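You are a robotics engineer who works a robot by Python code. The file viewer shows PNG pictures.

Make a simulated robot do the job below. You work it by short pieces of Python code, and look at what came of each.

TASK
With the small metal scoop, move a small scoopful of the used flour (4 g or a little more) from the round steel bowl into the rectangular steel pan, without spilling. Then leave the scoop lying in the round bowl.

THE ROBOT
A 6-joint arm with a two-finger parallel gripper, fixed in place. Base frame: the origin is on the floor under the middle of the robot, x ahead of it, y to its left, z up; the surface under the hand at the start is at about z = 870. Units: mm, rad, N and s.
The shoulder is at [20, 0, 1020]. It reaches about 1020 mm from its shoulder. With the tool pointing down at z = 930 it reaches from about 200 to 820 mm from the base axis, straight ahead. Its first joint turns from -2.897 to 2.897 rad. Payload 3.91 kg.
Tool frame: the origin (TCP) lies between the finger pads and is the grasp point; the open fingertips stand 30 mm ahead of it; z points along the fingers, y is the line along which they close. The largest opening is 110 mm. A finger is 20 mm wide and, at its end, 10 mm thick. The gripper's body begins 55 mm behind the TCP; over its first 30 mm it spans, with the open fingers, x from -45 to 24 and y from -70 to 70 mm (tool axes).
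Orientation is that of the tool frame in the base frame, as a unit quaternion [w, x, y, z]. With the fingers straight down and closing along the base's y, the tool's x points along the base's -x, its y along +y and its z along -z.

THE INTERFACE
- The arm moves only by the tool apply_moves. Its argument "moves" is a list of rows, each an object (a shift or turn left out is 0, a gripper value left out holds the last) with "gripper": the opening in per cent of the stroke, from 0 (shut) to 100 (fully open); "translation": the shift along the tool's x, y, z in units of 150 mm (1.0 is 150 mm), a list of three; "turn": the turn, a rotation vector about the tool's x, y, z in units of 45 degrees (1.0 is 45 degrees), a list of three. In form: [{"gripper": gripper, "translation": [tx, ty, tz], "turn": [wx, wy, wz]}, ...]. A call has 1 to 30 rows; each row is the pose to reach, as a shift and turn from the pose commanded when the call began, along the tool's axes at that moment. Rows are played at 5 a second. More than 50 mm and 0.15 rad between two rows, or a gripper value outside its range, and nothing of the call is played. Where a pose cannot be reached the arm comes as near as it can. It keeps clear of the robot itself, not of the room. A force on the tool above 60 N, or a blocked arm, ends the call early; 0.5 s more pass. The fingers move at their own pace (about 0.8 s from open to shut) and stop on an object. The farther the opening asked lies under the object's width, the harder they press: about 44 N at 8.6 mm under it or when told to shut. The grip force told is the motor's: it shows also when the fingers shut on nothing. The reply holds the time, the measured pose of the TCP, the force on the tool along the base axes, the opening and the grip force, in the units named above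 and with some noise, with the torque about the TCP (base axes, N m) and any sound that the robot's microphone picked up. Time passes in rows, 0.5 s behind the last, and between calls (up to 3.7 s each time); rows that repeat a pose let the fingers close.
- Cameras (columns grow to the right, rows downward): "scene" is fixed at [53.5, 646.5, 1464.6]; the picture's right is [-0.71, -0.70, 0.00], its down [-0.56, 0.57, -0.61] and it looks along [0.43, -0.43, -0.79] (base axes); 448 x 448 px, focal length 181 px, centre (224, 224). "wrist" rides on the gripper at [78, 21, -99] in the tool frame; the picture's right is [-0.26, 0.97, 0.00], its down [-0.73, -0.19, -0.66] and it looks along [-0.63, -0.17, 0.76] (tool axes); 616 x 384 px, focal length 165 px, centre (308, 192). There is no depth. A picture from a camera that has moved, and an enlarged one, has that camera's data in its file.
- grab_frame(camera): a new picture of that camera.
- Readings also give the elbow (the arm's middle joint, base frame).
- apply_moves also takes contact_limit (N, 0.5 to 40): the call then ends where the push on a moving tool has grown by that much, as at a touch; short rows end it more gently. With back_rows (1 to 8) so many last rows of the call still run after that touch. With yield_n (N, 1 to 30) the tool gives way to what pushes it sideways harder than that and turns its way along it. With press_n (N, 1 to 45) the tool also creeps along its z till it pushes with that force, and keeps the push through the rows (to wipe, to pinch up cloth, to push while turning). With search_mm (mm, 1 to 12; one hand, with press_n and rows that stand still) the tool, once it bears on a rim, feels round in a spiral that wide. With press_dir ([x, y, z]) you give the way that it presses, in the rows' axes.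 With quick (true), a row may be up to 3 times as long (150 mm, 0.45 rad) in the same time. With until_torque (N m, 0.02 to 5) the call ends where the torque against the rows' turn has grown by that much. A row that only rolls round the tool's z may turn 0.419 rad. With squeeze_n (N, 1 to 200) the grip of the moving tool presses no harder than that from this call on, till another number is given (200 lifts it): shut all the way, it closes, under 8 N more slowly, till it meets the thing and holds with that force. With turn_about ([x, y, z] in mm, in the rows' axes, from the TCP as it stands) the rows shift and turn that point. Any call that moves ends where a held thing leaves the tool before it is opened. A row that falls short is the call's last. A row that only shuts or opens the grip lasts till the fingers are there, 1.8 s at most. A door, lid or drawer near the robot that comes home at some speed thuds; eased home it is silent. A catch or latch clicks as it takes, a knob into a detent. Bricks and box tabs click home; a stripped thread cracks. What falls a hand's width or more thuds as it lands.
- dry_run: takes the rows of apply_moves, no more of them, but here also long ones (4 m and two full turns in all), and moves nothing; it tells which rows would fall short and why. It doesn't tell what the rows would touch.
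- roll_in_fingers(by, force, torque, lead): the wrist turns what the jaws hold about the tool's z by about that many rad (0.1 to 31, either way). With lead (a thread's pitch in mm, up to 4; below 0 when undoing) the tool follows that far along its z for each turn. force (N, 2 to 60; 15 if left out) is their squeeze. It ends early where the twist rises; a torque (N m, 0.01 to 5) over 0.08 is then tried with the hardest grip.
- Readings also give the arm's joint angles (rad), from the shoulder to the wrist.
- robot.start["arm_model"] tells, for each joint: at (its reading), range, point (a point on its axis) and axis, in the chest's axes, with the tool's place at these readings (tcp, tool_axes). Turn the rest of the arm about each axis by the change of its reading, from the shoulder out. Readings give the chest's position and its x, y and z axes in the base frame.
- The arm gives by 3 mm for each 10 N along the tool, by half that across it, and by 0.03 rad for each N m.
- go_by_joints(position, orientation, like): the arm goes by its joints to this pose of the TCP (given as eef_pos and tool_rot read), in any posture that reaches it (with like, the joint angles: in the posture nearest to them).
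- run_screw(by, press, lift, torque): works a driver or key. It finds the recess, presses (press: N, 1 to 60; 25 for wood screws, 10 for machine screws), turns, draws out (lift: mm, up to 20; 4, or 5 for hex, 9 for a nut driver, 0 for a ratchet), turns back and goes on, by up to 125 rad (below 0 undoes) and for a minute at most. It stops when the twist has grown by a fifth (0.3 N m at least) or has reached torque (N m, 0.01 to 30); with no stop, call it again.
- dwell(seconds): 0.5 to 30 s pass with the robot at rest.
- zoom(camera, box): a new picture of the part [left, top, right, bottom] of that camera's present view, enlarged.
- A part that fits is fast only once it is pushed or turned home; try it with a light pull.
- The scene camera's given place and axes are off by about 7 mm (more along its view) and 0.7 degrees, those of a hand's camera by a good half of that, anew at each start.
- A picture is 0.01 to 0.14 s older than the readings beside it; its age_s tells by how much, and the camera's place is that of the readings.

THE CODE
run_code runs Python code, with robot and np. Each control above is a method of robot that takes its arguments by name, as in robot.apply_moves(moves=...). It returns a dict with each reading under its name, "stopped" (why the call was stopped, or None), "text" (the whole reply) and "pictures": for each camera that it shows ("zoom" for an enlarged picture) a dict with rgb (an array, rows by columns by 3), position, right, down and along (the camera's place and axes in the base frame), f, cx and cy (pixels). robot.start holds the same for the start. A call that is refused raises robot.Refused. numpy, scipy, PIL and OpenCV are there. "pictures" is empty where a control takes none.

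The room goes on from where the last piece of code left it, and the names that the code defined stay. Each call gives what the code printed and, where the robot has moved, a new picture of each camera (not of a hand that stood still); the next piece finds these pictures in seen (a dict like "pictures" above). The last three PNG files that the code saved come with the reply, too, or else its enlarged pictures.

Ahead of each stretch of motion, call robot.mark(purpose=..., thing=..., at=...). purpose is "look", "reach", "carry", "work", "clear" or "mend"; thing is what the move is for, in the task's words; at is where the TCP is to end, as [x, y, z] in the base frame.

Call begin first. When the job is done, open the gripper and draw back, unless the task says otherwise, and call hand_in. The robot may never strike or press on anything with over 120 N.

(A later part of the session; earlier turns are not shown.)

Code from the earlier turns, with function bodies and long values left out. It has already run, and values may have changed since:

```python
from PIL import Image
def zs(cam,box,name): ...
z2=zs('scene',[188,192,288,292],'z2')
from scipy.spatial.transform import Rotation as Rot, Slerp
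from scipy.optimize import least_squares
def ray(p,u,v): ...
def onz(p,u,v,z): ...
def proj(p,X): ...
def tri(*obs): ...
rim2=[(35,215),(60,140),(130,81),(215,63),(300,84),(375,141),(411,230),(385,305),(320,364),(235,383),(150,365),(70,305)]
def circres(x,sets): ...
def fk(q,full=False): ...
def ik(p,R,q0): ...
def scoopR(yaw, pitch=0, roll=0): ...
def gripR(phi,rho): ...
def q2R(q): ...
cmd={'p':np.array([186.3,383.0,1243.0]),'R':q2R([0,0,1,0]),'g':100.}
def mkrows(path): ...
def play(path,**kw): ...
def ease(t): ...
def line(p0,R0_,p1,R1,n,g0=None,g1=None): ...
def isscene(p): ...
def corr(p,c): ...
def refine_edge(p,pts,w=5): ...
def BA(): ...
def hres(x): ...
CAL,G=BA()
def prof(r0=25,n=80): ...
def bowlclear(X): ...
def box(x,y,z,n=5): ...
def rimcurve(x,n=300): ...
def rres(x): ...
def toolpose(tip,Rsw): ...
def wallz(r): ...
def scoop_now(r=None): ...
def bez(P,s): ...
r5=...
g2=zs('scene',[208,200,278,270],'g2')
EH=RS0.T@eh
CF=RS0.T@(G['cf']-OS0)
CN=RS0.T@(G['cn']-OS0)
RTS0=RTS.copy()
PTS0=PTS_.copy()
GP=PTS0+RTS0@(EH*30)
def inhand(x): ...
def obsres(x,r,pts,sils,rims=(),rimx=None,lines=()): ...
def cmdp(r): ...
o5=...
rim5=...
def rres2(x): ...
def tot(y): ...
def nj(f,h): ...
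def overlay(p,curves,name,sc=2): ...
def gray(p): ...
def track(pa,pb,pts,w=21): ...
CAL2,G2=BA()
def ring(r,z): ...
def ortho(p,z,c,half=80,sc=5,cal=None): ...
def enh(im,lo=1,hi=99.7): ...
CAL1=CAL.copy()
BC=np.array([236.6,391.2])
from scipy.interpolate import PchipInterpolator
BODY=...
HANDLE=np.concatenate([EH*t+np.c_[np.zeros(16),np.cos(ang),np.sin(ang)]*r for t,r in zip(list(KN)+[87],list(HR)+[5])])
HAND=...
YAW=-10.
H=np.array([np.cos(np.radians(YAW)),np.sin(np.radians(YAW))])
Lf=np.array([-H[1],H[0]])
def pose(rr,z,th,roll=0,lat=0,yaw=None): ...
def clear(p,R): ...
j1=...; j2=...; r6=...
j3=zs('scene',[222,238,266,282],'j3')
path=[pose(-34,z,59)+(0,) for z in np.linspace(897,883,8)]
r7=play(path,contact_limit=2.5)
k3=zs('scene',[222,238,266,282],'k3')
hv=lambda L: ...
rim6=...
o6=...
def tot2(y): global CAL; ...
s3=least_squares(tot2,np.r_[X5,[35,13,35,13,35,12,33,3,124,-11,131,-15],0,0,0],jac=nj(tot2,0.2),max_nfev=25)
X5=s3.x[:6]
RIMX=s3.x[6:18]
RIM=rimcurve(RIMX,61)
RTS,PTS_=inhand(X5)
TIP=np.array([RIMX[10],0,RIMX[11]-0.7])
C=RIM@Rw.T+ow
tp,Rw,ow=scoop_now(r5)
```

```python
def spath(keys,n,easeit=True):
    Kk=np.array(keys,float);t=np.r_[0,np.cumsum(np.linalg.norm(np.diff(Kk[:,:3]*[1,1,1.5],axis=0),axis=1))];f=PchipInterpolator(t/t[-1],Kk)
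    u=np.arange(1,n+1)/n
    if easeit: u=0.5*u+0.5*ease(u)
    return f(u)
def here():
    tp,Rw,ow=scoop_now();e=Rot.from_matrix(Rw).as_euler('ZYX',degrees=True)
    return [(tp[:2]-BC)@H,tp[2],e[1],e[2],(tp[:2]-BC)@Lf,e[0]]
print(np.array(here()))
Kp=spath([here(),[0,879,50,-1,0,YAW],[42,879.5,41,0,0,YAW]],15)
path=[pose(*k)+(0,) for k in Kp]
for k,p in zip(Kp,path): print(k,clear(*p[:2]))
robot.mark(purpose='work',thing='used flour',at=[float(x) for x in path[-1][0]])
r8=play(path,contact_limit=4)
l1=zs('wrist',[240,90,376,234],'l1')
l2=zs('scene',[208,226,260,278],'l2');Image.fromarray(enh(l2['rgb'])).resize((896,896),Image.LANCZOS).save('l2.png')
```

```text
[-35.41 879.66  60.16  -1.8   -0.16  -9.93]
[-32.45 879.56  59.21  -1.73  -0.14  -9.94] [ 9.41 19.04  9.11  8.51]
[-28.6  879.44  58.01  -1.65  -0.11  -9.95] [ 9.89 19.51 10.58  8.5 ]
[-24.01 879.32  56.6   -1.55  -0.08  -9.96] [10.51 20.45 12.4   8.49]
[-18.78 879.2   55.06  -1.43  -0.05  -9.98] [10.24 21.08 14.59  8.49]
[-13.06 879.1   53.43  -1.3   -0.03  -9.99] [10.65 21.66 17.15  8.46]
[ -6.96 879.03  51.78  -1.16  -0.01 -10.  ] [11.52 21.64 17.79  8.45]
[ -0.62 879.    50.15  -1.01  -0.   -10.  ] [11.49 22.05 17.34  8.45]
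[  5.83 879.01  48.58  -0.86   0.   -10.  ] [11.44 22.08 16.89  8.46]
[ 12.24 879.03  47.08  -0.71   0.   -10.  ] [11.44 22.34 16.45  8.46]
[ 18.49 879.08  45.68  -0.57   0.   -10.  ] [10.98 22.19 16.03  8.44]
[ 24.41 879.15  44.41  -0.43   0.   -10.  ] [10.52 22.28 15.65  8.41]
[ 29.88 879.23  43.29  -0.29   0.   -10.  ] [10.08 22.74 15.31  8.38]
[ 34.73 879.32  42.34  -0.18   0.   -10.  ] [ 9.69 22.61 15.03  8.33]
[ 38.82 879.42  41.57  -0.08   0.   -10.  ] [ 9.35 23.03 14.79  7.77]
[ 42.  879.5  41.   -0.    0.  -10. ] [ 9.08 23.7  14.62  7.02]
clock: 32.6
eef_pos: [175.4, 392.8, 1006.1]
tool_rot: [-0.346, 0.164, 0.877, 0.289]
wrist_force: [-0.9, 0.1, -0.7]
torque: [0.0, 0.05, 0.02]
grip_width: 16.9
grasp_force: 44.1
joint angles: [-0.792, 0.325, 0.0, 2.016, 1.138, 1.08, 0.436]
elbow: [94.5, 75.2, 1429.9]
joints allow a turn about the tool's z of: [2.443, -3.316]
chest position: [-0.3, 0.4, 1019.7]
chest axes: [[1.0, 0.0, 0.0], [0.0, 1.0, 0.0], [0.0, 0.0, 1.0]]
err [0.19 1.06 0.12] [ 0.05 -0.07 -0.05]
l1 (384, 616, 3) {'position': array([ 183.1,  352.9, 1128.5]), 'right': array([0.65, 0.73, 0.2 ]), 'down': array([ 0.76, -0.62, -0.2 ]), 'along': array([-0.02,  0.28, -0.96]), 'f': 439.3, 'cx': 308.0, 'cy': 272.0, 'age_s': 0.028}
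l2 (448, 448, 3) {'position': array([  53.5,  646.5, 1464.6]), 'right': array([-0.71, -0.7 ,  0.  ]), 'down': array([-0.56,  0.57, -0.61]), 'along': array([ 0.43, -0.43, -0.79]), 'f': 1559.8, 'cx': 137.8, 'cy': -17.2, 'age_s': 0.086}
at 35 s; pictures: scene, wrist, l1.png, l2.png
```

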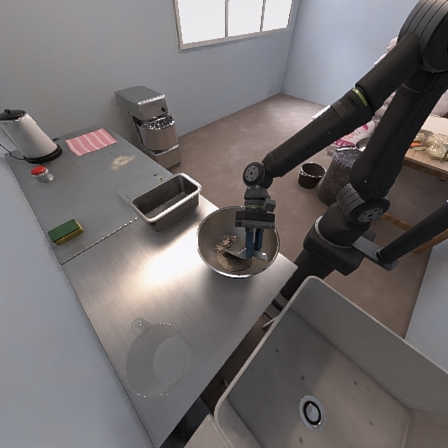

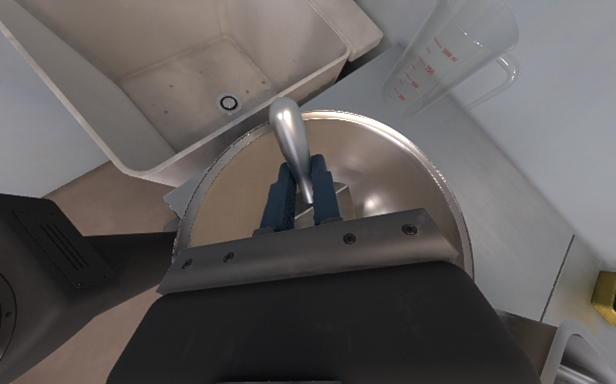

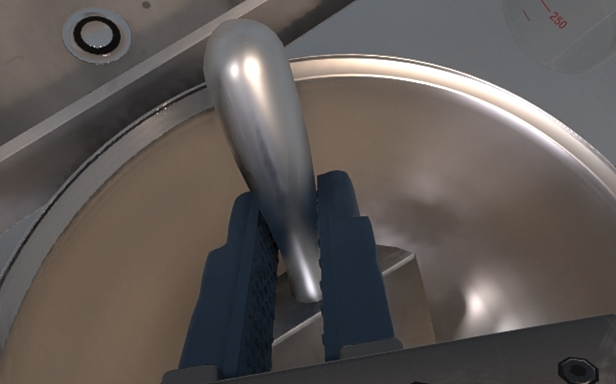

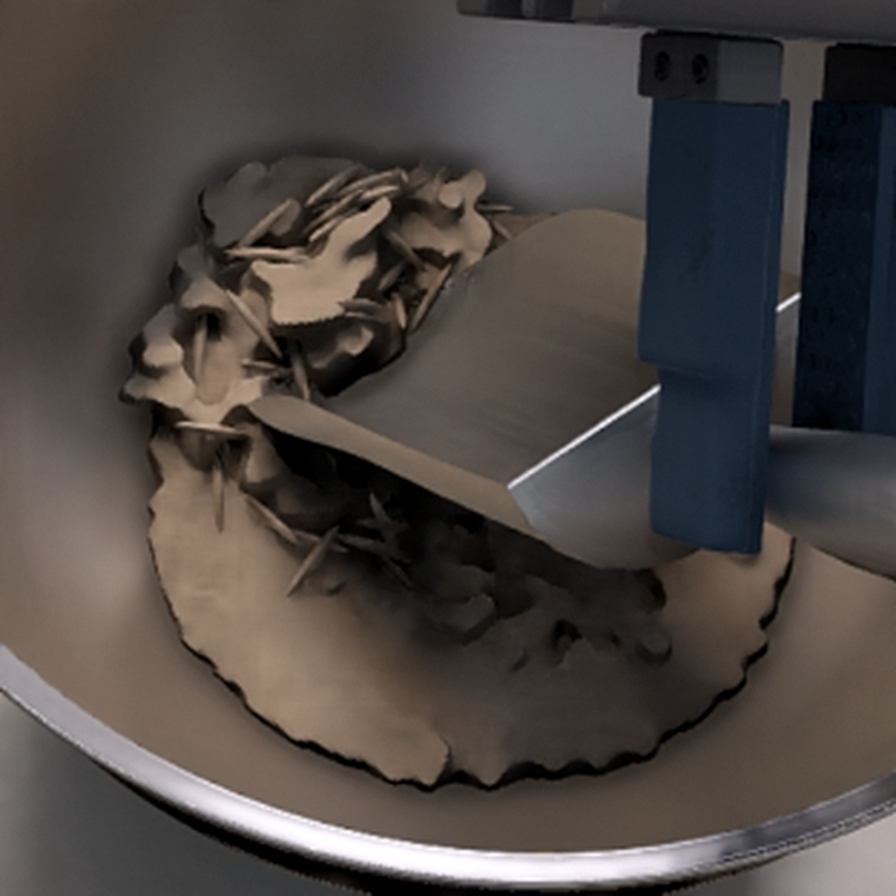

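```python
Kp=spath([here(),[60,880.5,34,0,0,YAW],[72,885.5,29,0,0,YAW],[84,897,23.5,0,0,YAW],[97,916,16,0,0,YAW],[105,940,8,0,0,YAW],[106,975,-3,0,0,YAW]],26)
path=[pose(*k)+(0,) for k in Kp];cl=[clear(*p[:2]) for p in path]
for k,c in zip(Kp,cl): print(k[:3],c)
if np.min(np.array(cl)[:,:3])>4:
    robot.mark(purpose='work',thing='used flour',at=[float(x) for x in path[-1][0]])
    r9=play(path)
    m1=zs('wrist',[240,90,376,234],'m1')
    m2=zs('scene',[200,205,265,270],'m2');Image.fromarray(enh(m2['rgb'])).resize((896,896),Image.LANCZOS).save('m2.png')
```

```text
[ 44.81 879.53  39.94] [ 8.74 22.21 14.21  6.24]
[ 48.1  879.62  38.69] [ 8.41 19.9  13.78  5.38]
[ 51.82 879.81  37.24] [ 8.15 17.69 13.35  4.43]
[ 55.91 880.11  35.64] [ 7.99 15.87 12.95  3.32]
[ 60.29 880.53  33.88] [ 7.91 12.26 11.92  2.09]
[ 64.97 881.83  31.97] [ 7.86  9.89 11.2   1.32]
[ 69.75 884.19  29.97] [ 7.82  9.52 11.39  0.96]
[ 74.31 887.08  27.99] [ 7.79  8.59 11.88  0.83]
[ 78.69 891.04  26.05] [ 7.83  7.93 13.14  1.03]
[ 82.84 895.65  24.08] [ 8.28  8.09 14.55  1.51]
[ 86.8  900.38  22.05] [ 9.16  8.58 15.29  1.84]
[ 90.68 905.43  20.  ] [10.48  9.17 15.83  2.06]
[ 94.21 910.77  17.94] [10.79  9.67 16.34  2.29]
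[ 97.14 916.3   15.89] [10.53  9.85 17.04  2.77]
[ 99.77 922.04  13.88] [10.45 10.01 17.7   3.37]
[102.2  927.94  11.91] [10.56 10.29 18.4   4.02]
[104.04 933.85   9.99] [10.7  10.29 19.35  4.89]
[104.98 939.62   8.12] [10.75  9.65 20.74  6.14]
[105.27 945.17   6.33] [10.75  8.65 22.26  7.58]
[105.51 950.5    4.62] [10.83  7.85 23.48  8.82]
[105.69 955.57   3.02] [10.95  7.23 24.53  9.89]
[105.82 960.32   1.53] [11.02  6.76 25.39 10.77]
[105.91 964.69   0.17] [11.13  6.42 26.05 11.46]
[105.97 968.63  -1.05] [11.24  6.22 26.59 12.02]
[105.99 972.08  -2.11] [11.32  6.09 27.06 12.48]
[106. 975.  -3.] [11.41  6.02 27.43 12.87]
clock: 37.2
eef_pos: [180.0, 391.7, 993.2]
tool_rot: [-0.281, 0.147, 0.903, 0.289]
wrist_force: [1.3, -1.9, 2.0]
torque: [0.04, -0.01, -0.05]
grip_width: 0.0
grasp_force: 33.9
joint angles: [-0.826, 0.297, 0.0, 2.035, 1.087, 0.951, 0.412]
elbow: [85.2, 69.3, 1430.9]
joints allow a turn about the tool's z of: [2.443, -3.316]
chest position: [-0.3, 0.3, 1019.7]
chest axes: [[1.0, 0.0, 0.0], [0.0, 1.0, 0.0001], [0.0, -0.0001, 1.0]]
stopped in row 6: the held thing left the tool; the commanded pose is now the measured one
err [0. 0. 0.] [0. 0. 0.]
m1 (384, 616, 3) {'position': array([ 168.6,  356.6, 1118.3]), 'right': array([0.62, 0.74, 0.27]), 'down': array([ 0.78, -0.63, -0.07]), 'along': array([ 0.12,  0.26, -0.96]), 'f': 439.3, 'cx': 308.0, 'cy': 272.0, 'age_s': 0.039}
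m2 (448, 448, 3) {'position': array([  53.5,  646.5, 1464.6]), 'right': array([-0.71, -0.7 ,  0.  ]), 'down': array([-0.56,  0.57, -0.61]), 'along': array([ 0.43, -0.43, -0.79]), 'f': 1247.8, 'cx': 165.4, 'cy': 131.0, 'age_s': 0.064}
at 39 s; pictures: scene, wrist, m1.png, m2.png
```

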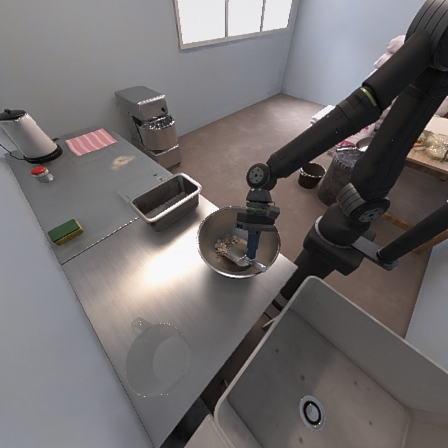

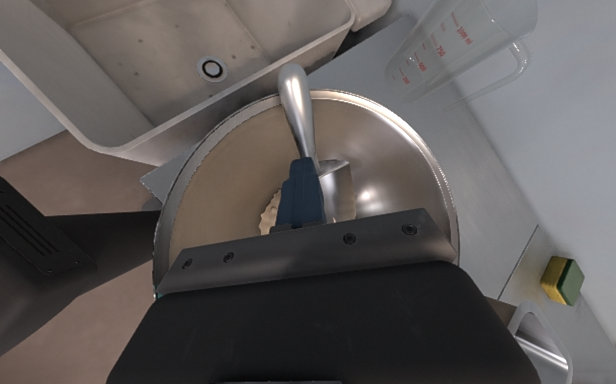

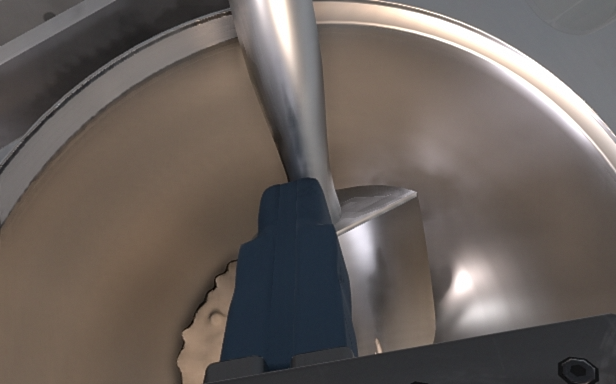

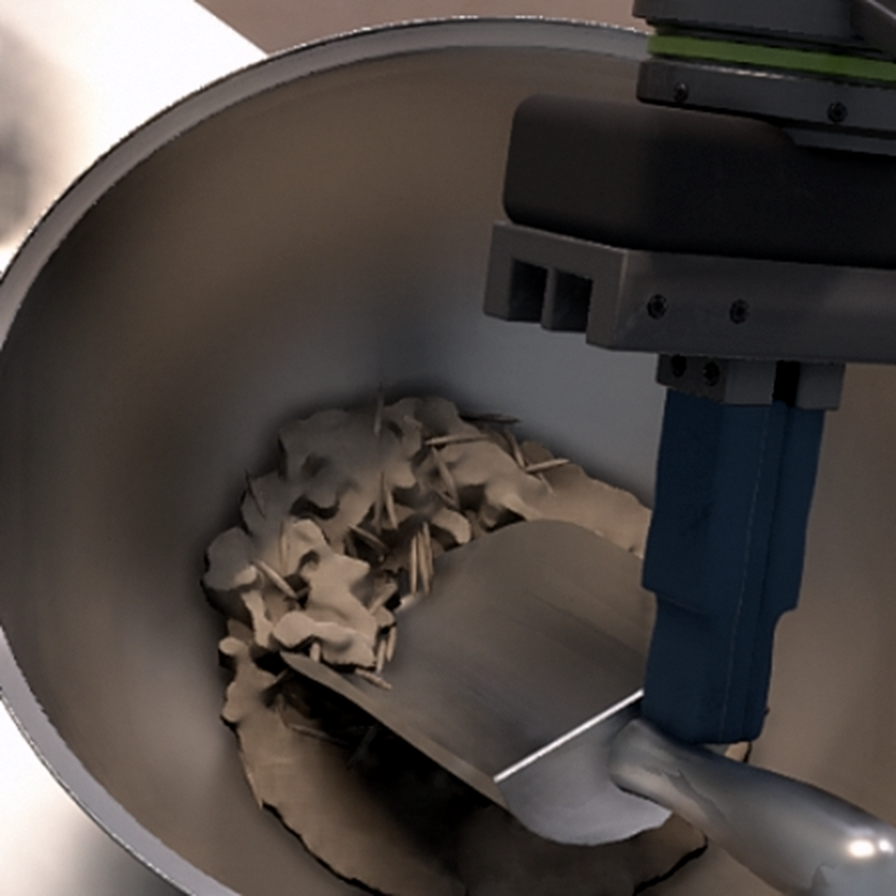

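```python
n1=zs('wrist',[230,55,390,215],'n1')
n2=zs('scene',[188,192,298,302],'n2');Image.fromarray(n2['rgb']).resize((896,896),Image.LANCZOS).save('n2.png')
n3=zs('scene',[212,224,274,286],'n3');Image.fromarray(enh(n3['rgb'])).resize((896,896),Image.LANCZOS).save('n3.png')
W9=robot.grab_frame(camera='wrist')['pictures']['wrist']
```

```text
n1 (384, 616, 3) {'position': array([ 168.6,  356.6, 1118.2]), 'right': array([0.62, 0.74, 0.27]), 'down': array([ 0.78, -0.63, -0.07]), 'along': array([ 0.12,  0.26, -0.96]), 'f': 395.3, 'cx': 303.2, 'cy': 328.8, 'age_s': 0.044}
n2 (448, 448, 3) {'position': array([  53.5,  646.5, 1464.6]), 'right': array([-0.71, -0.7 ,  0.  ]), 'down': array([-0.56,  0.57, -0.61]), 'along': array([ 0.43, -0.43, -0.79]), 'f': 737.3, 'cx': 146.6, 'cy': 130.3, 'age_s': 0.065}
n3 (448, 448, 3) {'position': array([  53.5,  646.5, 1464.6]), 'right': array([-0.71, -0.7 ,  0.  ]), 'down': array([-0.56,  0.57, -0.61]), 'along': array([ 0.43, -0.43, -0.79]), 'f': 1308.2, 'cx': 86.7, 'cy': 0.0, 'age_s': 0.107}
at 46 s; pictures: n1.png, n2.png, n3.png
```

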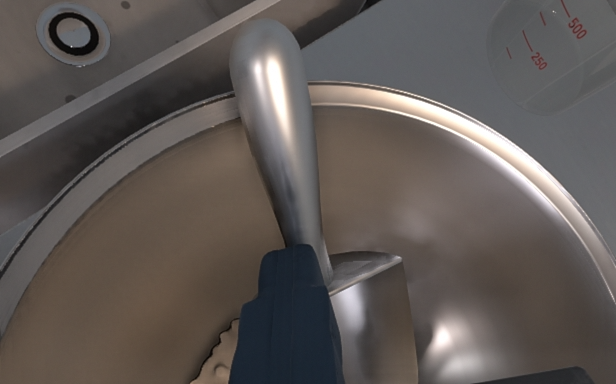

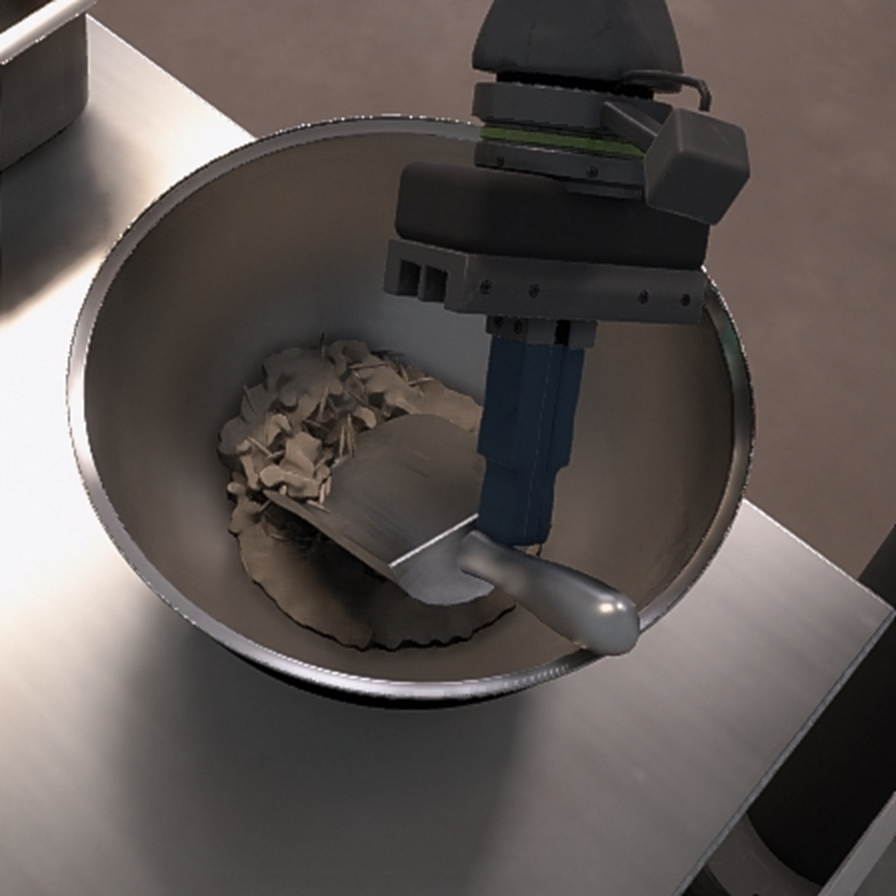

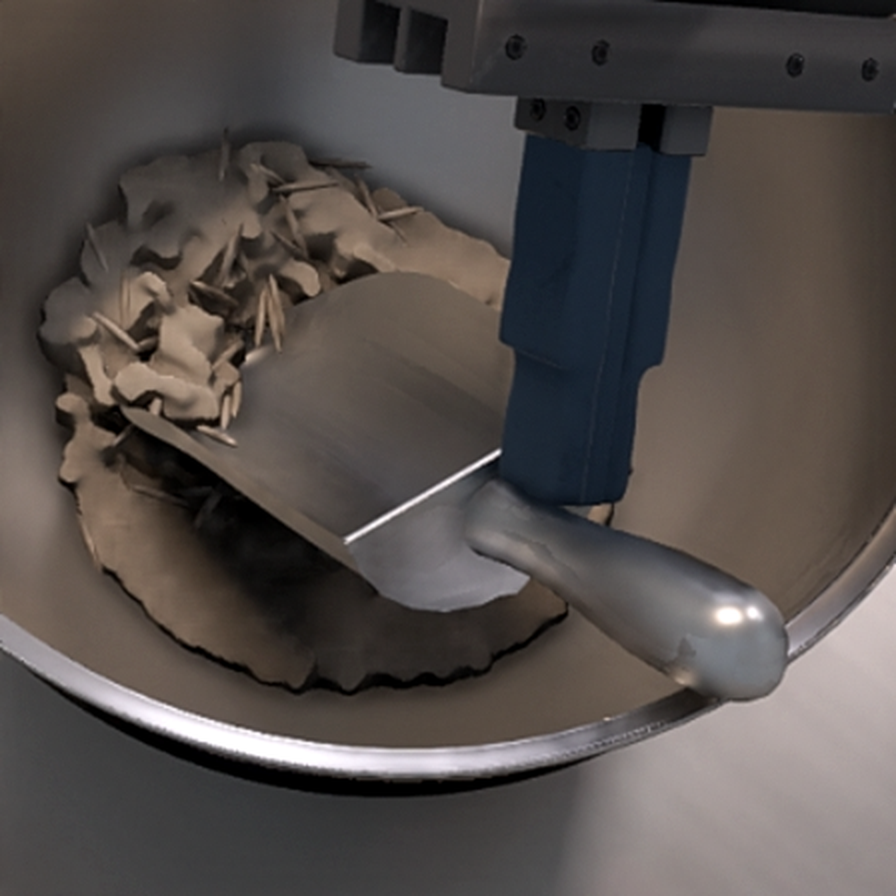

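```python
o9=dict(pts=[(CF,n1,402,259),(CF,n3,345/2,542/2)],
 sils=[(n1,[(230,70),(236,105),(246,140),(260,180),(274,215),(302,60),(310,100),(315,140),(319,180),(322,220)],0.5),(n3,hv([(600,524),(660,548),(720,571),(500,559),(560,596),(620,642),(680,681)]),0.2)],
 lines=[(n3,hv([(420,497),(498,451)])),(n1,[(331,294),(370,275)])])
rim9=[(n3,+1,hv([(290,509),(220,463),(160,421),(125,409)])),(n3,-1,hv([(310,300),(350,280),(400,271),(440,279),(490,303)]))]
f=lambda x:np.array(obsres(x,r9,rims=rim9,rimx=RIMX,**o9))
s=least_squares(f,X5+[15,0,20,0,0,0],jac=nj(f,0.2));print(s.x,X5,s.fun)
Rts9,pts9=inhand(s.x);Rt=q2R(r9['tool_rot']);RW=Rt@Rts9;OW=np.array(r9['eef_pos'])+Rt@pts9
tp=OW+RW@TIP;print('tip',tp,(tp[:2]-BC)@H,(tp[:2]-BC)@Lf,Rot.from_matrix(RW).as_euler('ZYX',degrees=True))
for t in (0,20,40,60,70,88): X=OW+RW@EH*t;print(t,X,np.linalg.norm(X[:2]-BC),'tool',pts9+Rts9@EH*t)
print('clear',bowlclear(HANDLE@RW.T+OW).min(),bowlclear(BODY@RW.T+OW).min(),bowlclear(RIM@RW.T+OW).min())
rn2=hv([(67,390),(105,260),(235,148),(380,115),(720,295),(756,430),(720,560),(520,683),(420,697),(300,677),(160,597),(90,495)])
rn1=[(340,81),(430,95),(510,132),(580,195),(180,108),(100,152),(40,208)]
s=least_squares(circres,[236,391,993,129],args=([(corr(n2,CAL),rn2),(corr(n1,CAL),rn1)],));print('rim',s.x,np.array(s.fun))
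print(least_squares(lambda x:circres([x[0],x[1],994,x[2]],[(corr(n2,CAL),rn2)]),[236,391,129]).x,least_squares(lambda x:circres([x[0],x[1],994,x[2]],[(corr(z2,CAL),rim2)]),[236,391,129]).x)
print('before: handle in tool',[PTS_+RTS@EH*t for t in (20,30,40)])
```

```text
[13.11  7.09 21.03  1.33 16.89  3.  ] [-3.79 -0.72  1.05  5.51 15.65  1.12] [-0.81 -0.07 -0.17  0.84  1.78 -0.48  0.05  0.23 -0.    0.13  0.17  0.47
  0.12 -0.1   0.23  0.31  0.11 -0.75 -0.43 -0.38  0.06 -0.06  0.44  0.2
  0.32 -0.03 -0.52  0.25  0.9   0.46  0.31  0.1   0.43  0.29  0.09  0.43]
tip [276.3  397.73 877.5 ] 37.96077111703109 13.320562029384599 [-12.01  35.09   2.64]
0 [175.45 418.8  959.93] 67.08826481906192 tool [-13.3    4.83  40.77]
20 [160.29 421.65 972.66] 82.15782753032536 tool [ 6.65  6.18 40.31]
40 [145.13 424.49 985.39] 97.33902190431009 tool [26.6   7.53 39.85]
60 [129.97 427.33 998.12] 112.58669974196677 tool [46.55  8.88 39.38]
70 [ 122.39  428.76 1004.48] 120.22756984280227 tool [56.53  9.55 39.15]
88 [ 108.74  431.31 1015.94] 134.00191804242556 tool [74.48 10.77 38.74]
clear 1.4786433655319404 10.448984536358676 5.165225115931729
rim [233.8  392.81 996.25 129.56] [-0.42 -0.54  0.01  0.17 -0.52  0.44  2.2  -1.02  0.13  0.33  0.76 -0.45
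 -2.29 -0.83  0.91  1.68 -0.94  0.11  0.28]
[234.29 391.46 130.28] [236.14 393.31 128.61]
before: handle in tool [array([-10.27,  -1.2 ,  20.1 ]), array([-0.28, -0.95, 20.1 ]), array([ 9.72, -0.71, 20.09])]
at 46 s; pictures: none, as the robot has not moved
```

```python
BC=np.array([235.5,391.6])
Rg2=RW@gripR(0,0);hp2=OW+RW@EH*17;pg2=hp2-Rg2[:,2]*5;pp2=hp2-Rg2[:,2]*52
p0=cmd['p'];R0c=cmd['R'];rv=Rot.from_matrix(Rg2@R0c.T).as_rotvec();print(np.degrees(np.linalg.norm(rv)),pp2,pg2)
path=[];N=8
for i in range(1,N+1):
    s=ease(i/N);p=bez([p0,p0-R0c[:,2]*16,pp2],s);R=Rot.from_rotvec(rv*ease(max(0,(i-1)/(N-1)))).as_matrix()@R0c
    path.append((p,R,0 if i<3 else min(30,(i-2)*8)));print(p,bowlclear(HAND@R.T+p).min(),R.T@(hp2-p))
print(bowlclear(HAND@Rg2.T+pg2).min(),bowlclear(box((-10,10),(-28,28),(5,30),3)@Rg2.T+pg2).min())
d=robot.dry_run(moves=mkrows(path+[(pg2,Rg2)]));print(d['text'])
if 'every row is in reach' in d['text']:
    robot.mark(purpose='mend',thing='small metal scoop',at=[float(x) for x in pg2])
    r10=play(path)
    q1=zs('wrist',[230,55,390,215],'q1')
    q3=zs('scene',[212,224,274,286],'q3');Image.fromarray(enh(q3['rgb'])).resize((896,896),Image.LANCZOS).save('q3.png')
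```

```text
27.996280334129565 [ 191.28  412.66 1013.25] [165.33 420.4  974.83]
[180.58 390.94 994.13] 7.832533171842938 [ 3.65  5.92 41.7 ]
[182.06 389.66 996.54] 9.47069495585531 [ 3.66  6.42 44.57]
[184.05 389.61 999.88] 16.78018832029563 [ 3.61  7.48 47.33]
[ 186.2   392.1  1003.61] 27.28869922213881 [ 3.28  7.81 49.14]
[ 188.2   397.31 1007.24] 39.307240098525135 [ 2.55  6.58 50.11]
[ 189.81  404.07 1010.32] 44.7225238440203 [ 1.49  3.97 50.84]
[ 190.89  410.1  1012.45] 42.42073335066856 [ 0.46  1.23 51.6 ]
[ 191.28  412.66 1013.25] 41.366097371068435 [ 0.  0. 52.]
10.603968604540013 7.746771865337842
every row is in reach
clock: 53.2
eef_pos: [191.5, 412.1, 1013.2]
tool_rot: [-0.295, 0.108, 0.948, 0.052]
wrist_force: [0.2, -0.4, 0.0]
torque: [0.03, 0.0, -0.01]
grip_width: 32.7
grasp_force: 0.0
joint angles: [-0.929, 0.428, 0.0, 1.689, 0.59, 1.312, 0.916]
elbow: [109.0, 115.8, 1413.2]
joints allow a turn about the tool's z of: [2.094, -3.84]
chest position: [-0.3, 0.5, 1019.7]
chest axes: [[1.0, 0.0, 0.0], [0.0, 1.0, -0.0001], [0.0, 0.0001, 1.0]]
err [ 0.22 -0.56 -0.05] [-0.23 -0.27 -0.1 ]
q1 (384, 616, 3) {'position': array([ 187.6,  430.9, 1141.5]), 'right': array([ 0.44,  0.89, -0.11]), 'down': array([ 0.9 , -0.42,  0.11]), 'along': array([ 0.05, -0.15, -0.99]), 'f': 395.3, 'cx': 303.2, 'cy': 328.8, 'age_s': 0.028}
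q3 (448, 448, 3) {'position': array([  53.5,  646.5, 1464.6]), 'right': array([-0.71, -0.7 ,  0.  ]), 'down': array([-0.56,  0.57, -0.61]), 'along': array([ 0.43, -0.43, -0.79]), 'f': 1308.2, 'cx': 86.7, 'cy': 0.0, 'age_s': 0.086}
at 53 s; pictures: scene, wrist, q1.png, q3.png
```

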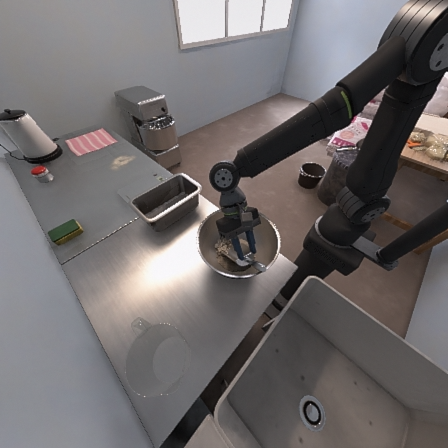

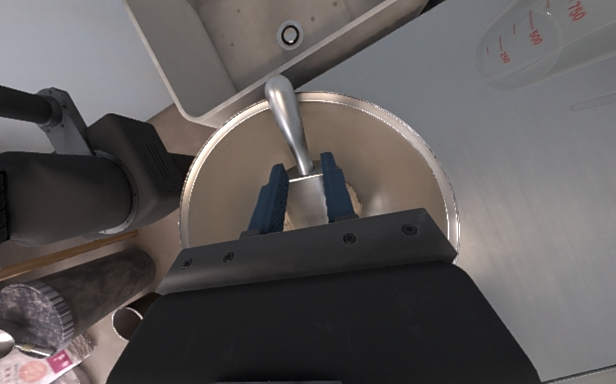

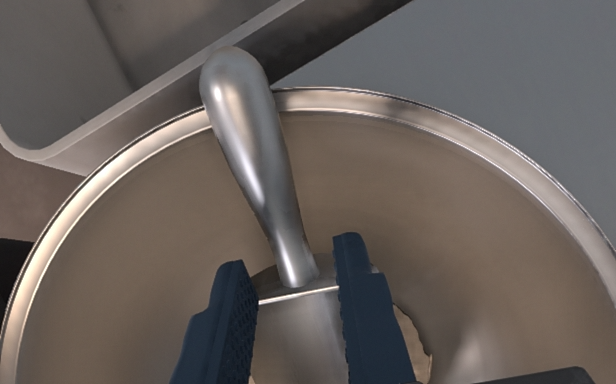

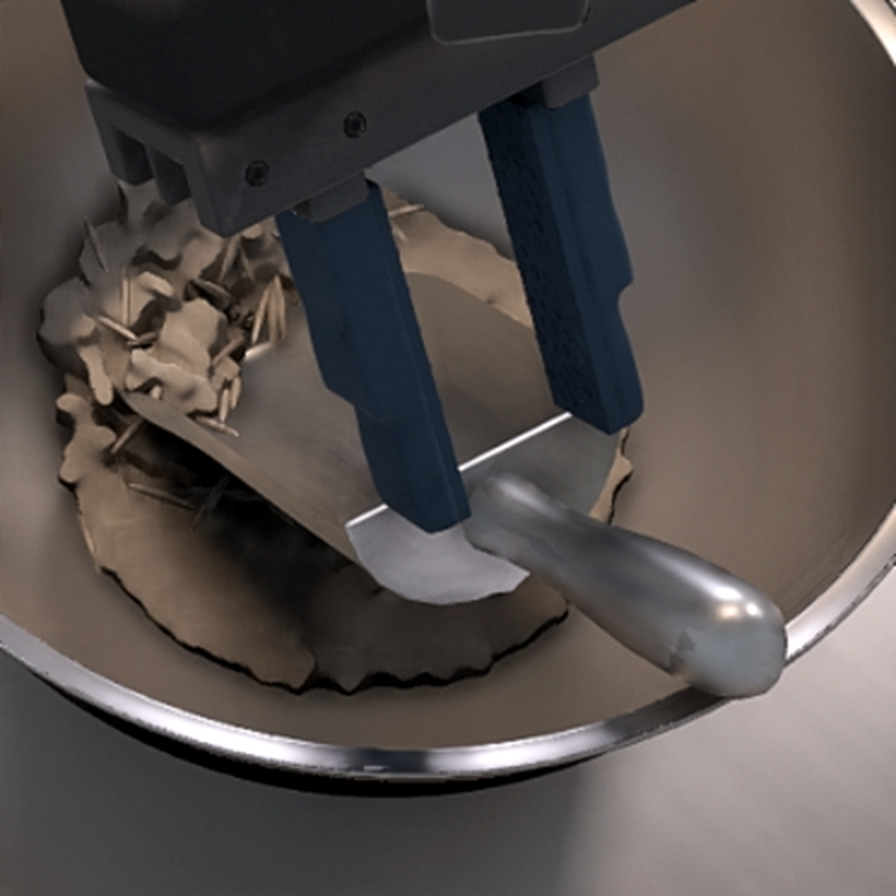

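```python
o10=dict(pts=[(CF,q3,347/2,525/2)],
 sils=[(q1,[(199,88),(208,120),(222,152),(238,185),(257,218),(274,255),(266,78),(278,110),(287,145),(293,180),(299,212),(308,245)],0.6),(q3,hv([(600,520),(660,542),(720,566),(500,556),(560,592),(620,638),(680,677)]),0.2)],
 lines=[(q3,hv([(460,469),(570,413)])),(q1,[(259,302),(338,287)])])
rim10=[(q3,+1,hv([(290,492),(220,446),(160,407),(125,391)])),(q3,-1,hv([(410,272),(450,283),(490,304),(525,324)]))]
f=lambda x:np.array(obsres(x,r10,rims=rim10,rimx=RIMX,**o10))
Rt=q2R(r10['tool_rot']);pt=np.array(r10['eef_pos'])
def x_from(Rts,pts_):
    dR=Rts@RTS0.T
    return np.r_[pts_-GP-dR@(PTS0-GP),np.degrees(Rot.from_matrix(dR).as_rotvec())]
s=least_squares(f,x_from(Rt.T@RW,Rt.T@(OW-pt)),jac=nj(f,0.2));print(s.x,s.fun)
Rts10,pts10=inhand(s.x);RW=Rt@Rts10;OW=pt+Rt@pts10
tp=OW+RW@TIP;print('tip',tp,(tp[:2]-BC)@H,(tp[:2]-BC)@Lf,Rot.from_matrix(RW).as_euler('ZYX',degrees=True))
for t in (0,20,40,60,88): print(t,'tool',pts10+Rts10@EH*t)
print('plate top',pts10+Rts10@CF,pts10+Rts10@CN)
for obs in ([(q1,333,236),(q3,470/2,516/2)],[(q1,242,260),(q3,611/2,435/2)],[(q1,259,297),(q3,556/2,405/2)]):
    X,e=tri(*[(corr(p,CAL),u,v) for p,u,v in obs]);print('finger corner',Rt.T@(X-pt),e)
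for u,v in [(487,600),(440,604),(520,587)]:
    o,d=ray(corr(q3,CAL),u/2,v/2);X=o+d*((OW-o)@RW[:,1])/(d@RW[:,1]);print('plate bottom if centre',RW.T@(X-OW))
q4=zs('wrist',[262,130,364,194],'q4')
```

```text
[  8.98  -1.75  33.39 -28.89  19.5   -5.28] [-0.72  1.56 -0.84 -0.23  0.42  0.04  0.17  0.21  0.65  0.63  0.39 -0.04
 -0.43 -0.58 -0.78  0.11 -0.5  -0.52 -0.13  0.47  0.38  0.62 -0.65 -0.21
  0.99 -0.16  0.11  1.23  0.77  0.03  0.34  0.17  0.22  0.24]
tip [276.79 396.25 876.69] 39.85647643006856 11.74728453631358 [-11.88  34.68   5.97]
0 tool [-17.41  -1.24  54.71]
20 tool [ 2.53 -1.74 53.2 ]
40 tool [22.47 -2.23 51.68]
60 tool [42.4  -2.73 50.17]
88 tool [70.31 -3.43 48.05]
plate top [-16.93  34.25  39.71] [-19.5  -36.69  43.95]
finger corner [10.4  18.11 32.24] [0.7, 0.7]
finger corner [  9.86 -17.67  32.62] [0.7, 0.7]
finger corner [ -8.44 -17.24  32.46] [0.7, 0.7]
plate bottom if centre [ 13.28   0.   -28.17]
plate bottom if centre [ 36.02  -0.   -39.91]
plate bottom if centre [ -2.59  -0.   -17.44]
q4 (384, 616, 3) {'position': array([ 187.6,  430.9, 1141.5]), 'right': array([ 0.44,  0.89, -0.11]), 'down': array([ 0.9 , -0.42,  0.11]), 'along': array([ 0.05, -0.15, -0.99]), 'f': 988.3, 'cx': 278.0, 'cy': 372.0, 'age_s': 0.028}
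at 53 s; pictures: q4.png
```

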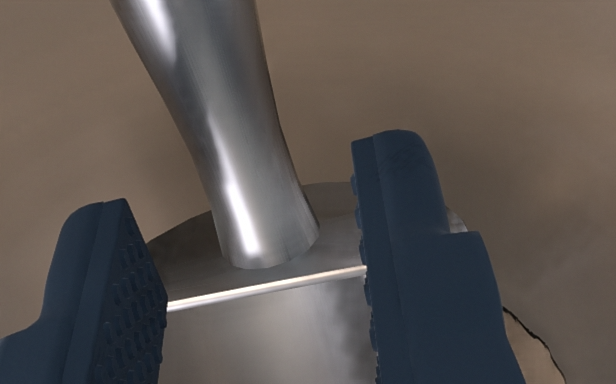

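```python
Rg2=Rt@Rot.from_rotvec(0.7*Rot.from_matrix(Rt.T@RW@gripR(0,0)).as_rotvec()).as_matrix();hp2=OW+RW@EH*15;pg2=hp2-Rg2[:,2]*5
print(bowlclear(HAND@Rg2.T+pg2).min(),bowlclear(box((-10,10),(-28,28),(5,30),3)@Rg2.T+pg2).min())
robot.mark(purpose='mend',thing='small metal scoop',at=[float(x) for x in pg2])
r11=play(line(cmd['p'],cmd['R'],pg2,Rg2,8,30,30),contact_limit=4)
s1=zs('wrist',[230,75,390,235],'s1')
if r11['stopped'] is None:
    r12=play([(cmd['p'],cmd['R'],0)])
    s2=zs('wrist',[230,75,390,235],'s2')
    s3=zs('scene',[212,224,274,286],'s3');Image.fromarray(enh(s3['rgb'])).resize((896,896),Image.LANCZOS).save('s3.png')
```

```text
12.416182267273754 9.849618236791196
clock: 55.8
eef_pos: [167.2, 418.1, 971.4]
tool_rot: [-0.295, 0.112, 0.946, 0.071]
wrist_force: [0.4, -0.5, 0.3]
torque: [-0.02, 0.01, 0.03]
grip_width: 32.7
grasp_force: 0.0
joint angles: [-0.97, 0.461, 0.0, 1.775, 0.654, 1.168, 0.86]
elbow: [111.2, 132.7, 1410.6]
joints allow a turn about the tool's z of: [2.094, -3.84]
chest position: [-0.3, 0.4, 1019.7]
chest axes: [[1.0, 0.0, 0.0], [0.0, 1.0, 0.0], [0.0, 0.0, 1.0]]
err [ 0.78  0.31 -0.48] [-0.03  0.35  0.07]
s1 (384, 616, 3) {'position': array([ 163.4,  430.2, 1099.6]), 'right': array([ 0.45,  0.89, -0.08]), 'down': array([ 0.89, -0.44,  0.1 ]), 'along': array([ 0.06, -0.12, -0.99]), 'f': 395.3, 'cx': 303.2, 'cy': 280.8, 'age_s': 0.029}
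clock: 56.5
eef_pos: [167.2, 418.0, 971.3]
tool_rot: [-0.295, 0.113, 0.946, 0.072]
wrist_force: [1.4, -1.5, -0.6]
mean force: [0.27, -0.04, -0.05]
torque: [0.0, 0.0, 0.0]
grip_width: 16.3
grasp_force: 44.1
joint angles: [-0.97, 0.461, 0.0, 1.775, 0.654, 1.168, 0.86]
elbow: [111.2, 132.7, 1410.6]
joints allow a turn about the tool's z of: [2.094, -3.84]
chest position: [-0.3, 0.4, 1019.7]
chest axes: [[1.0, 0.0, 0.0], [0.0, 1.0, 0.0], [0.0, 0.0, 1.0]]
err [ 0.78  0.21 -0.58] [ 0.04  0.35 -0.08]
s2 (384, 616, 3) {'position': array([ 163.4,  430.1, 1099.5]), 'right': array([ 0.45,  0.89, -0.08]), 'down': array([ 0.89, -0.44,  0.1 ]), 'along': array([ 0.06, -0.12, -0.99]), 'f': 395.3, 'cx': 303.2, 'cy': 280.8, 'age_s': 0.042}
s3 (448, 448, 3) {'position': array([  53.5,  646.5, 1464.6]), 'right': array([-0.71, -0.7 ,  0.  ]), 'down': array([-0.56,  0.57, -0.61]), 'along': array([ 0.43, -0.43, -0.79]), 'f': 1308.2, 'cx': 86.7, 'cy': 0.0, 'age_s': 0.067}
at 57 s; pictures: scene, wrist, s1.png, s2.png, s3.png
```

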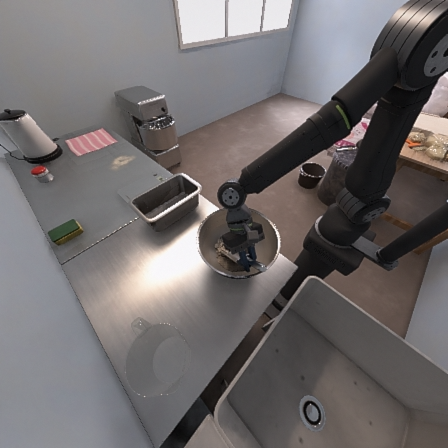

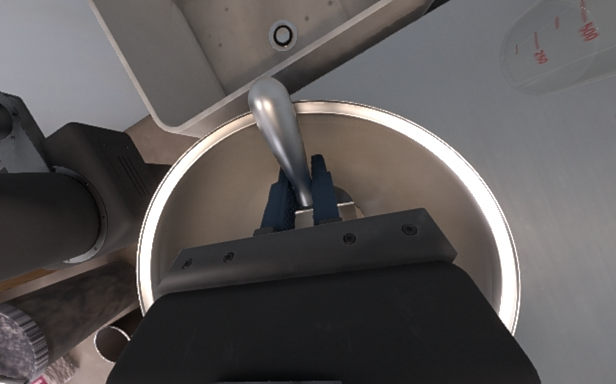

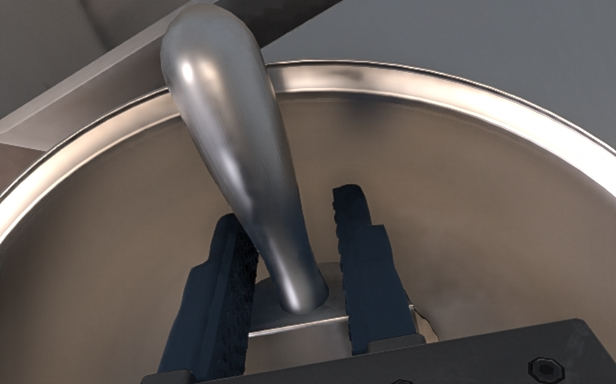

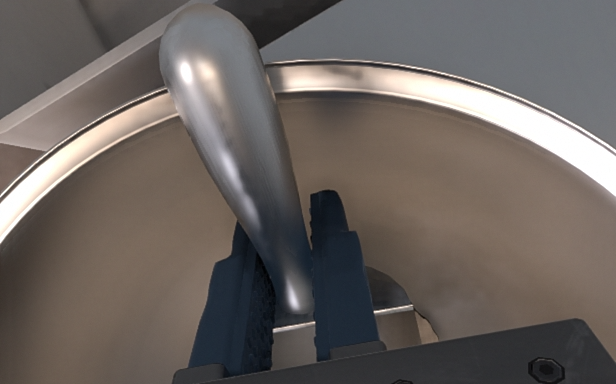

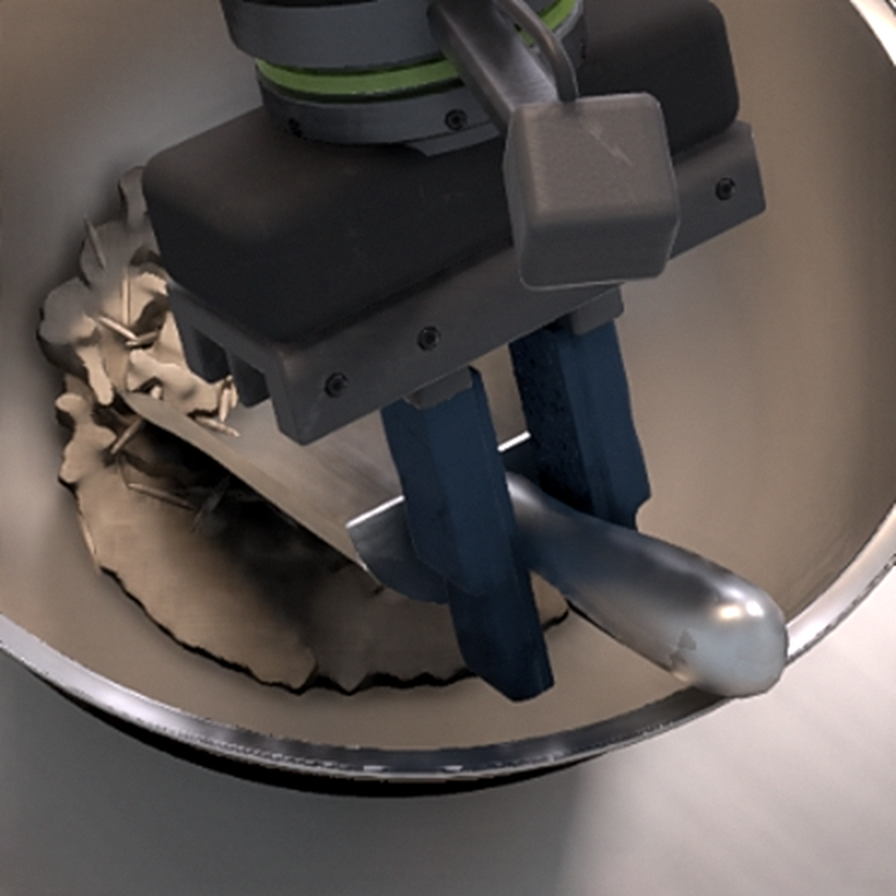

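```python
Rt=q2R(r12['tool_rot']);pt=np.array(r12['eef_pos'])
RTS=Rt.T@RW;PTS_=Rt.T@(OW-pt);print(PTS_,PTS_+RTS@EH*15)
YAW=-12.;H=np.array([np.cos(np.radians(YAW)),np.sin(np.radians(YAW))]);Lf=np.array([-H[1],H[0]])
h0=here();print(np.array(h0))
Kp=spath([h0,[51,881,33.5,4,11,YAW],[61,885,31.5,2,8,YAW],[70,890,29,1,6,YAW],[80,899,24.5,0,4,YAW],[92,917,17,0,2,YAW],[100,943,8,0,0,YAW],[102,978,-4,0,0,YAW]],28)
path=[pose(*k)+(0,) for k in Kp];cl=[clear(*p[:2]) for p in path]
for k,c in zip(Kp,cl): print(k[:3],c)
if np.min(np.array(cl)[3:,:3])>3:
    robot.mark(purpose='work',thing='used flour',at=[float(x) for x in path[-1][0]])
    r13=play(path,contact_limit=4)
    u1=zs('wrist',[230,75,390,235],'u1')
    u2=zs('scene',[200,205,265,270],'u2');Image.fromarray(enh(u2['rgb'])).resize((896,896),Image.LANCZOS).save('u2.png')
```

```text
[-14.06  -0.06   5.99] [ 0.89 -0.36  4.91]
[ 39.27 877.95  34.33   6.01  12.96 -11.78]
[ 42.07 878.54  34.25] [14.99  0.42 10.79  5.51]
[ 45.32 879.34  34.04] [17.82  1.52 11.54  5.43]
[ 48.95 880.36  33.71] [20.89  3.45 12.46  5.37]
[ 52.88 881.63  33.25] [24.13  6.32 13.56  5.32]
[ 57.07 883.25  32.43] [27.18  7.19 14.19  5.38]
[ 61.42 885.2   31.4 ] [30.13  7.4  14.65  5.41]
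[ 65.92 887.49  30.26] [33.09  7.91 15.29  5.34]
[ 70.3  890.21  28.89] [35.7   8.64 15.98  5.19]
[ 74.43 893.46  27.23] [37.76  9.17 16.84  5.2 ]
[ 78.33 897.17  25.37] [39.42  8.9  17.66  5.39]
[ 81.9  901.24  23.48] [40.97  7.52 18.39  5.75]
[ 85.36 905.7   21.54] [42.54  6.75 19.13  6.12]
[ 88.55 910.46  19.57] [44.05  6.61 19.83  6.51]
[ 91.28 915.43  17.6 ] [45.38  6.53 20.64  7.11]
[ 93.53 920.56  15.68] [46.57  6.26 21.64  7.94]
[ 95.65 925.89  13.79] [47.95  6.13 22.65  8.78]
[ 97.51 931.33  11.94] [49.34  5.98 23.73  9.69]
[ 98.96 936.74  10.13] [50.51  5.68 24.89 10.67]
[ 99.89 942.01   8.34] [50.23  5.08 26.12 11.73]
[100.4  947.08   6.59] [49.62  4.28 27.23 12.78]
[100.83 951.98   4.91] [49.01  3.64 28.13 13.71]
[101.19 956.65   3.3 ] [48.39  3.14 28.89 14.5 ]
[101.48 961.07   1.79] [47.79  2.75 29.53 15.16]
[101.69 965.2    0.37] [47.23  2.46 30.04 15.69]
[101.85 969.    -0.93] [46.71  2.25 30.47 16.13]
[101.94 972.42  -2.1 ] [46.24  2.12 30.87 16.53]
[101.99 975.44  -3.13] [45.82  2.05 31.22 16.91]
[102. 978.  -4.] [45.47  2.02 31.53 17.22]
at 57 s; pictures: none, as the robot has not moved
```

```python
Kp=spath([h0,[51,881,34,4,11,YAW],[61,885,31.8,2,8,YAW],[70,890,29,1,6,YAW],[80,899,25,0,4,YAW],[92,917,18.5,0,2,YAW],[101,945,9.5,0,0,YAW],[101,992,-4,0,0,YAW]],29)
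path=[pose(*k)+(0,) for k in Kp];cl=[clear(*p[:2]) for p in path]
print(np.array(cl)[:,1],np.array(cl).min(0))
if np.min(np.array(cl)[3:,:3])>3:
    robot.mark(purpose='work',thing='used flour',at=[float(x) for x in path[-1][0]])
    r13=play(path,contact_limit=4)
    u1=zs('wrist',[230,75,390,235],'u1')
    u2=zs('scene',[200,205,265,270],'u2');Image.fromarray(enh(u2['rgb'])).resize((896,896),Image.LANCZOS).save('u2.png')
```

```text
[ 0.76  2.26  5.09  8.27  8.75  8.42  8.33  8.78  9.71 10.11  9.57  9.38
  9.25  8.9   8.81  8.95  8.9   8.33  7.05  5.83  4.84  4.05  3.44  3.01
  2.75  2.57  2.45  2.37  2.35] [15.25  0.76 10.85  5.19]
at 57 s; pictures: none, as the robot has not moved
```

```python
Kp=spath([h0,[51,881,34,4,11,YAW],[61,885,31.8,2,8,YAW],[70,890,29,1,6,YAW],[80,899,25,0,4,YAW],[92,917,18.5,0,2,YAW],[102,945,10,0,0,YAW],[106,975,2.5,0,0,YAW],[104,1003,-4,0,0,YAW]],30)
path=[pose(*k)+(0,) for k in Kp];cl=[clear(*p[:2]) for p in path]
print(np.array(cl)[:,1],np.array(cl).min(0))
if np.min(np.array(cl)[3:,:3])>3:
    robot.mark(purpose='work',thing='used flour',at=[float(x) for x in path[-1][0]])
    r13=play(path,contact_limit=4)
    u1=zs('wrist',[230,75,390,235],'u1')
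    u2=zs('scene',[200,205,265,270],'u2');Image.fromarray(enh(u2['rgb'])).resize((896,896),Image.LANCZOS).save('u2.png')
```

```text
[0.84 2.35 5.32 8.46 8.69 8.39 8.35 8.89 9.87 9.98 9.46 9.21 9.09 8.94
 8.97 9.1  9.21 9.17 9.07 9.11 9.16 9.14 8.94 8.62 8.35 8.12 7.94 7.79
 7.68 7.6 ] [15.33  0.84 10.87  5.17]
clock: 62.9
eef_pos: [193.7, 399.9, 1008.1]
tool_rot: [0.029, 0.109, 0.994, -0.01]
wrist_force: [-0.2, -0.7, -0.4]
torque: [0.04, 0.05, 0.0]
grip_width: 16.3
grasp_force: 44.0
joint angles: [-1.19, 0.311, 0.0, 1.758, -0.072, 1.079, 1.442]
elbow: [60.1, 94.3, 1429.0]
joints allow a turn about the tool's z of: [1.571, -4.363]
chest position: [-0.3, 0.4, 1019.7]
chest axes: [[1.0, 0.0, 0.0], [0.0, 1.0, 0.0], [0.0, 0.0, 1.0]]
err [-0.42 -0.72  1.  ] [ 0.23  0.16 -0.28]
u1 (384, 616, 3) {'position': array([ 118. ,  441. , 1101.6]), 'right': array([0.46, 0.89, 0.  ]), 'down': array([ 0.63, -0.33,  0.7 ]), 'along': array([ 0.62, -0.32, -0.71]), 'f': 395.3, 'cx': 303.2, 'cy': 280.8, 'age_s': 0.043}
u2 (448, 448, 3) {'position': array([  53.5,  646.5, 1464.6]), 'right': array([-0.71, -0.7 ,  0.  ]), 'down': array([-0.56,  0.57, -0.61]), 'along': array([ 0.43, -0.43, -0.79]), 'f': 1247.8, 'cx': 165.4, 'cy': 131.0, 'age_s': 0.102}
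at 63 s; pictures: scene, wrist, u1.png, u2.png
```

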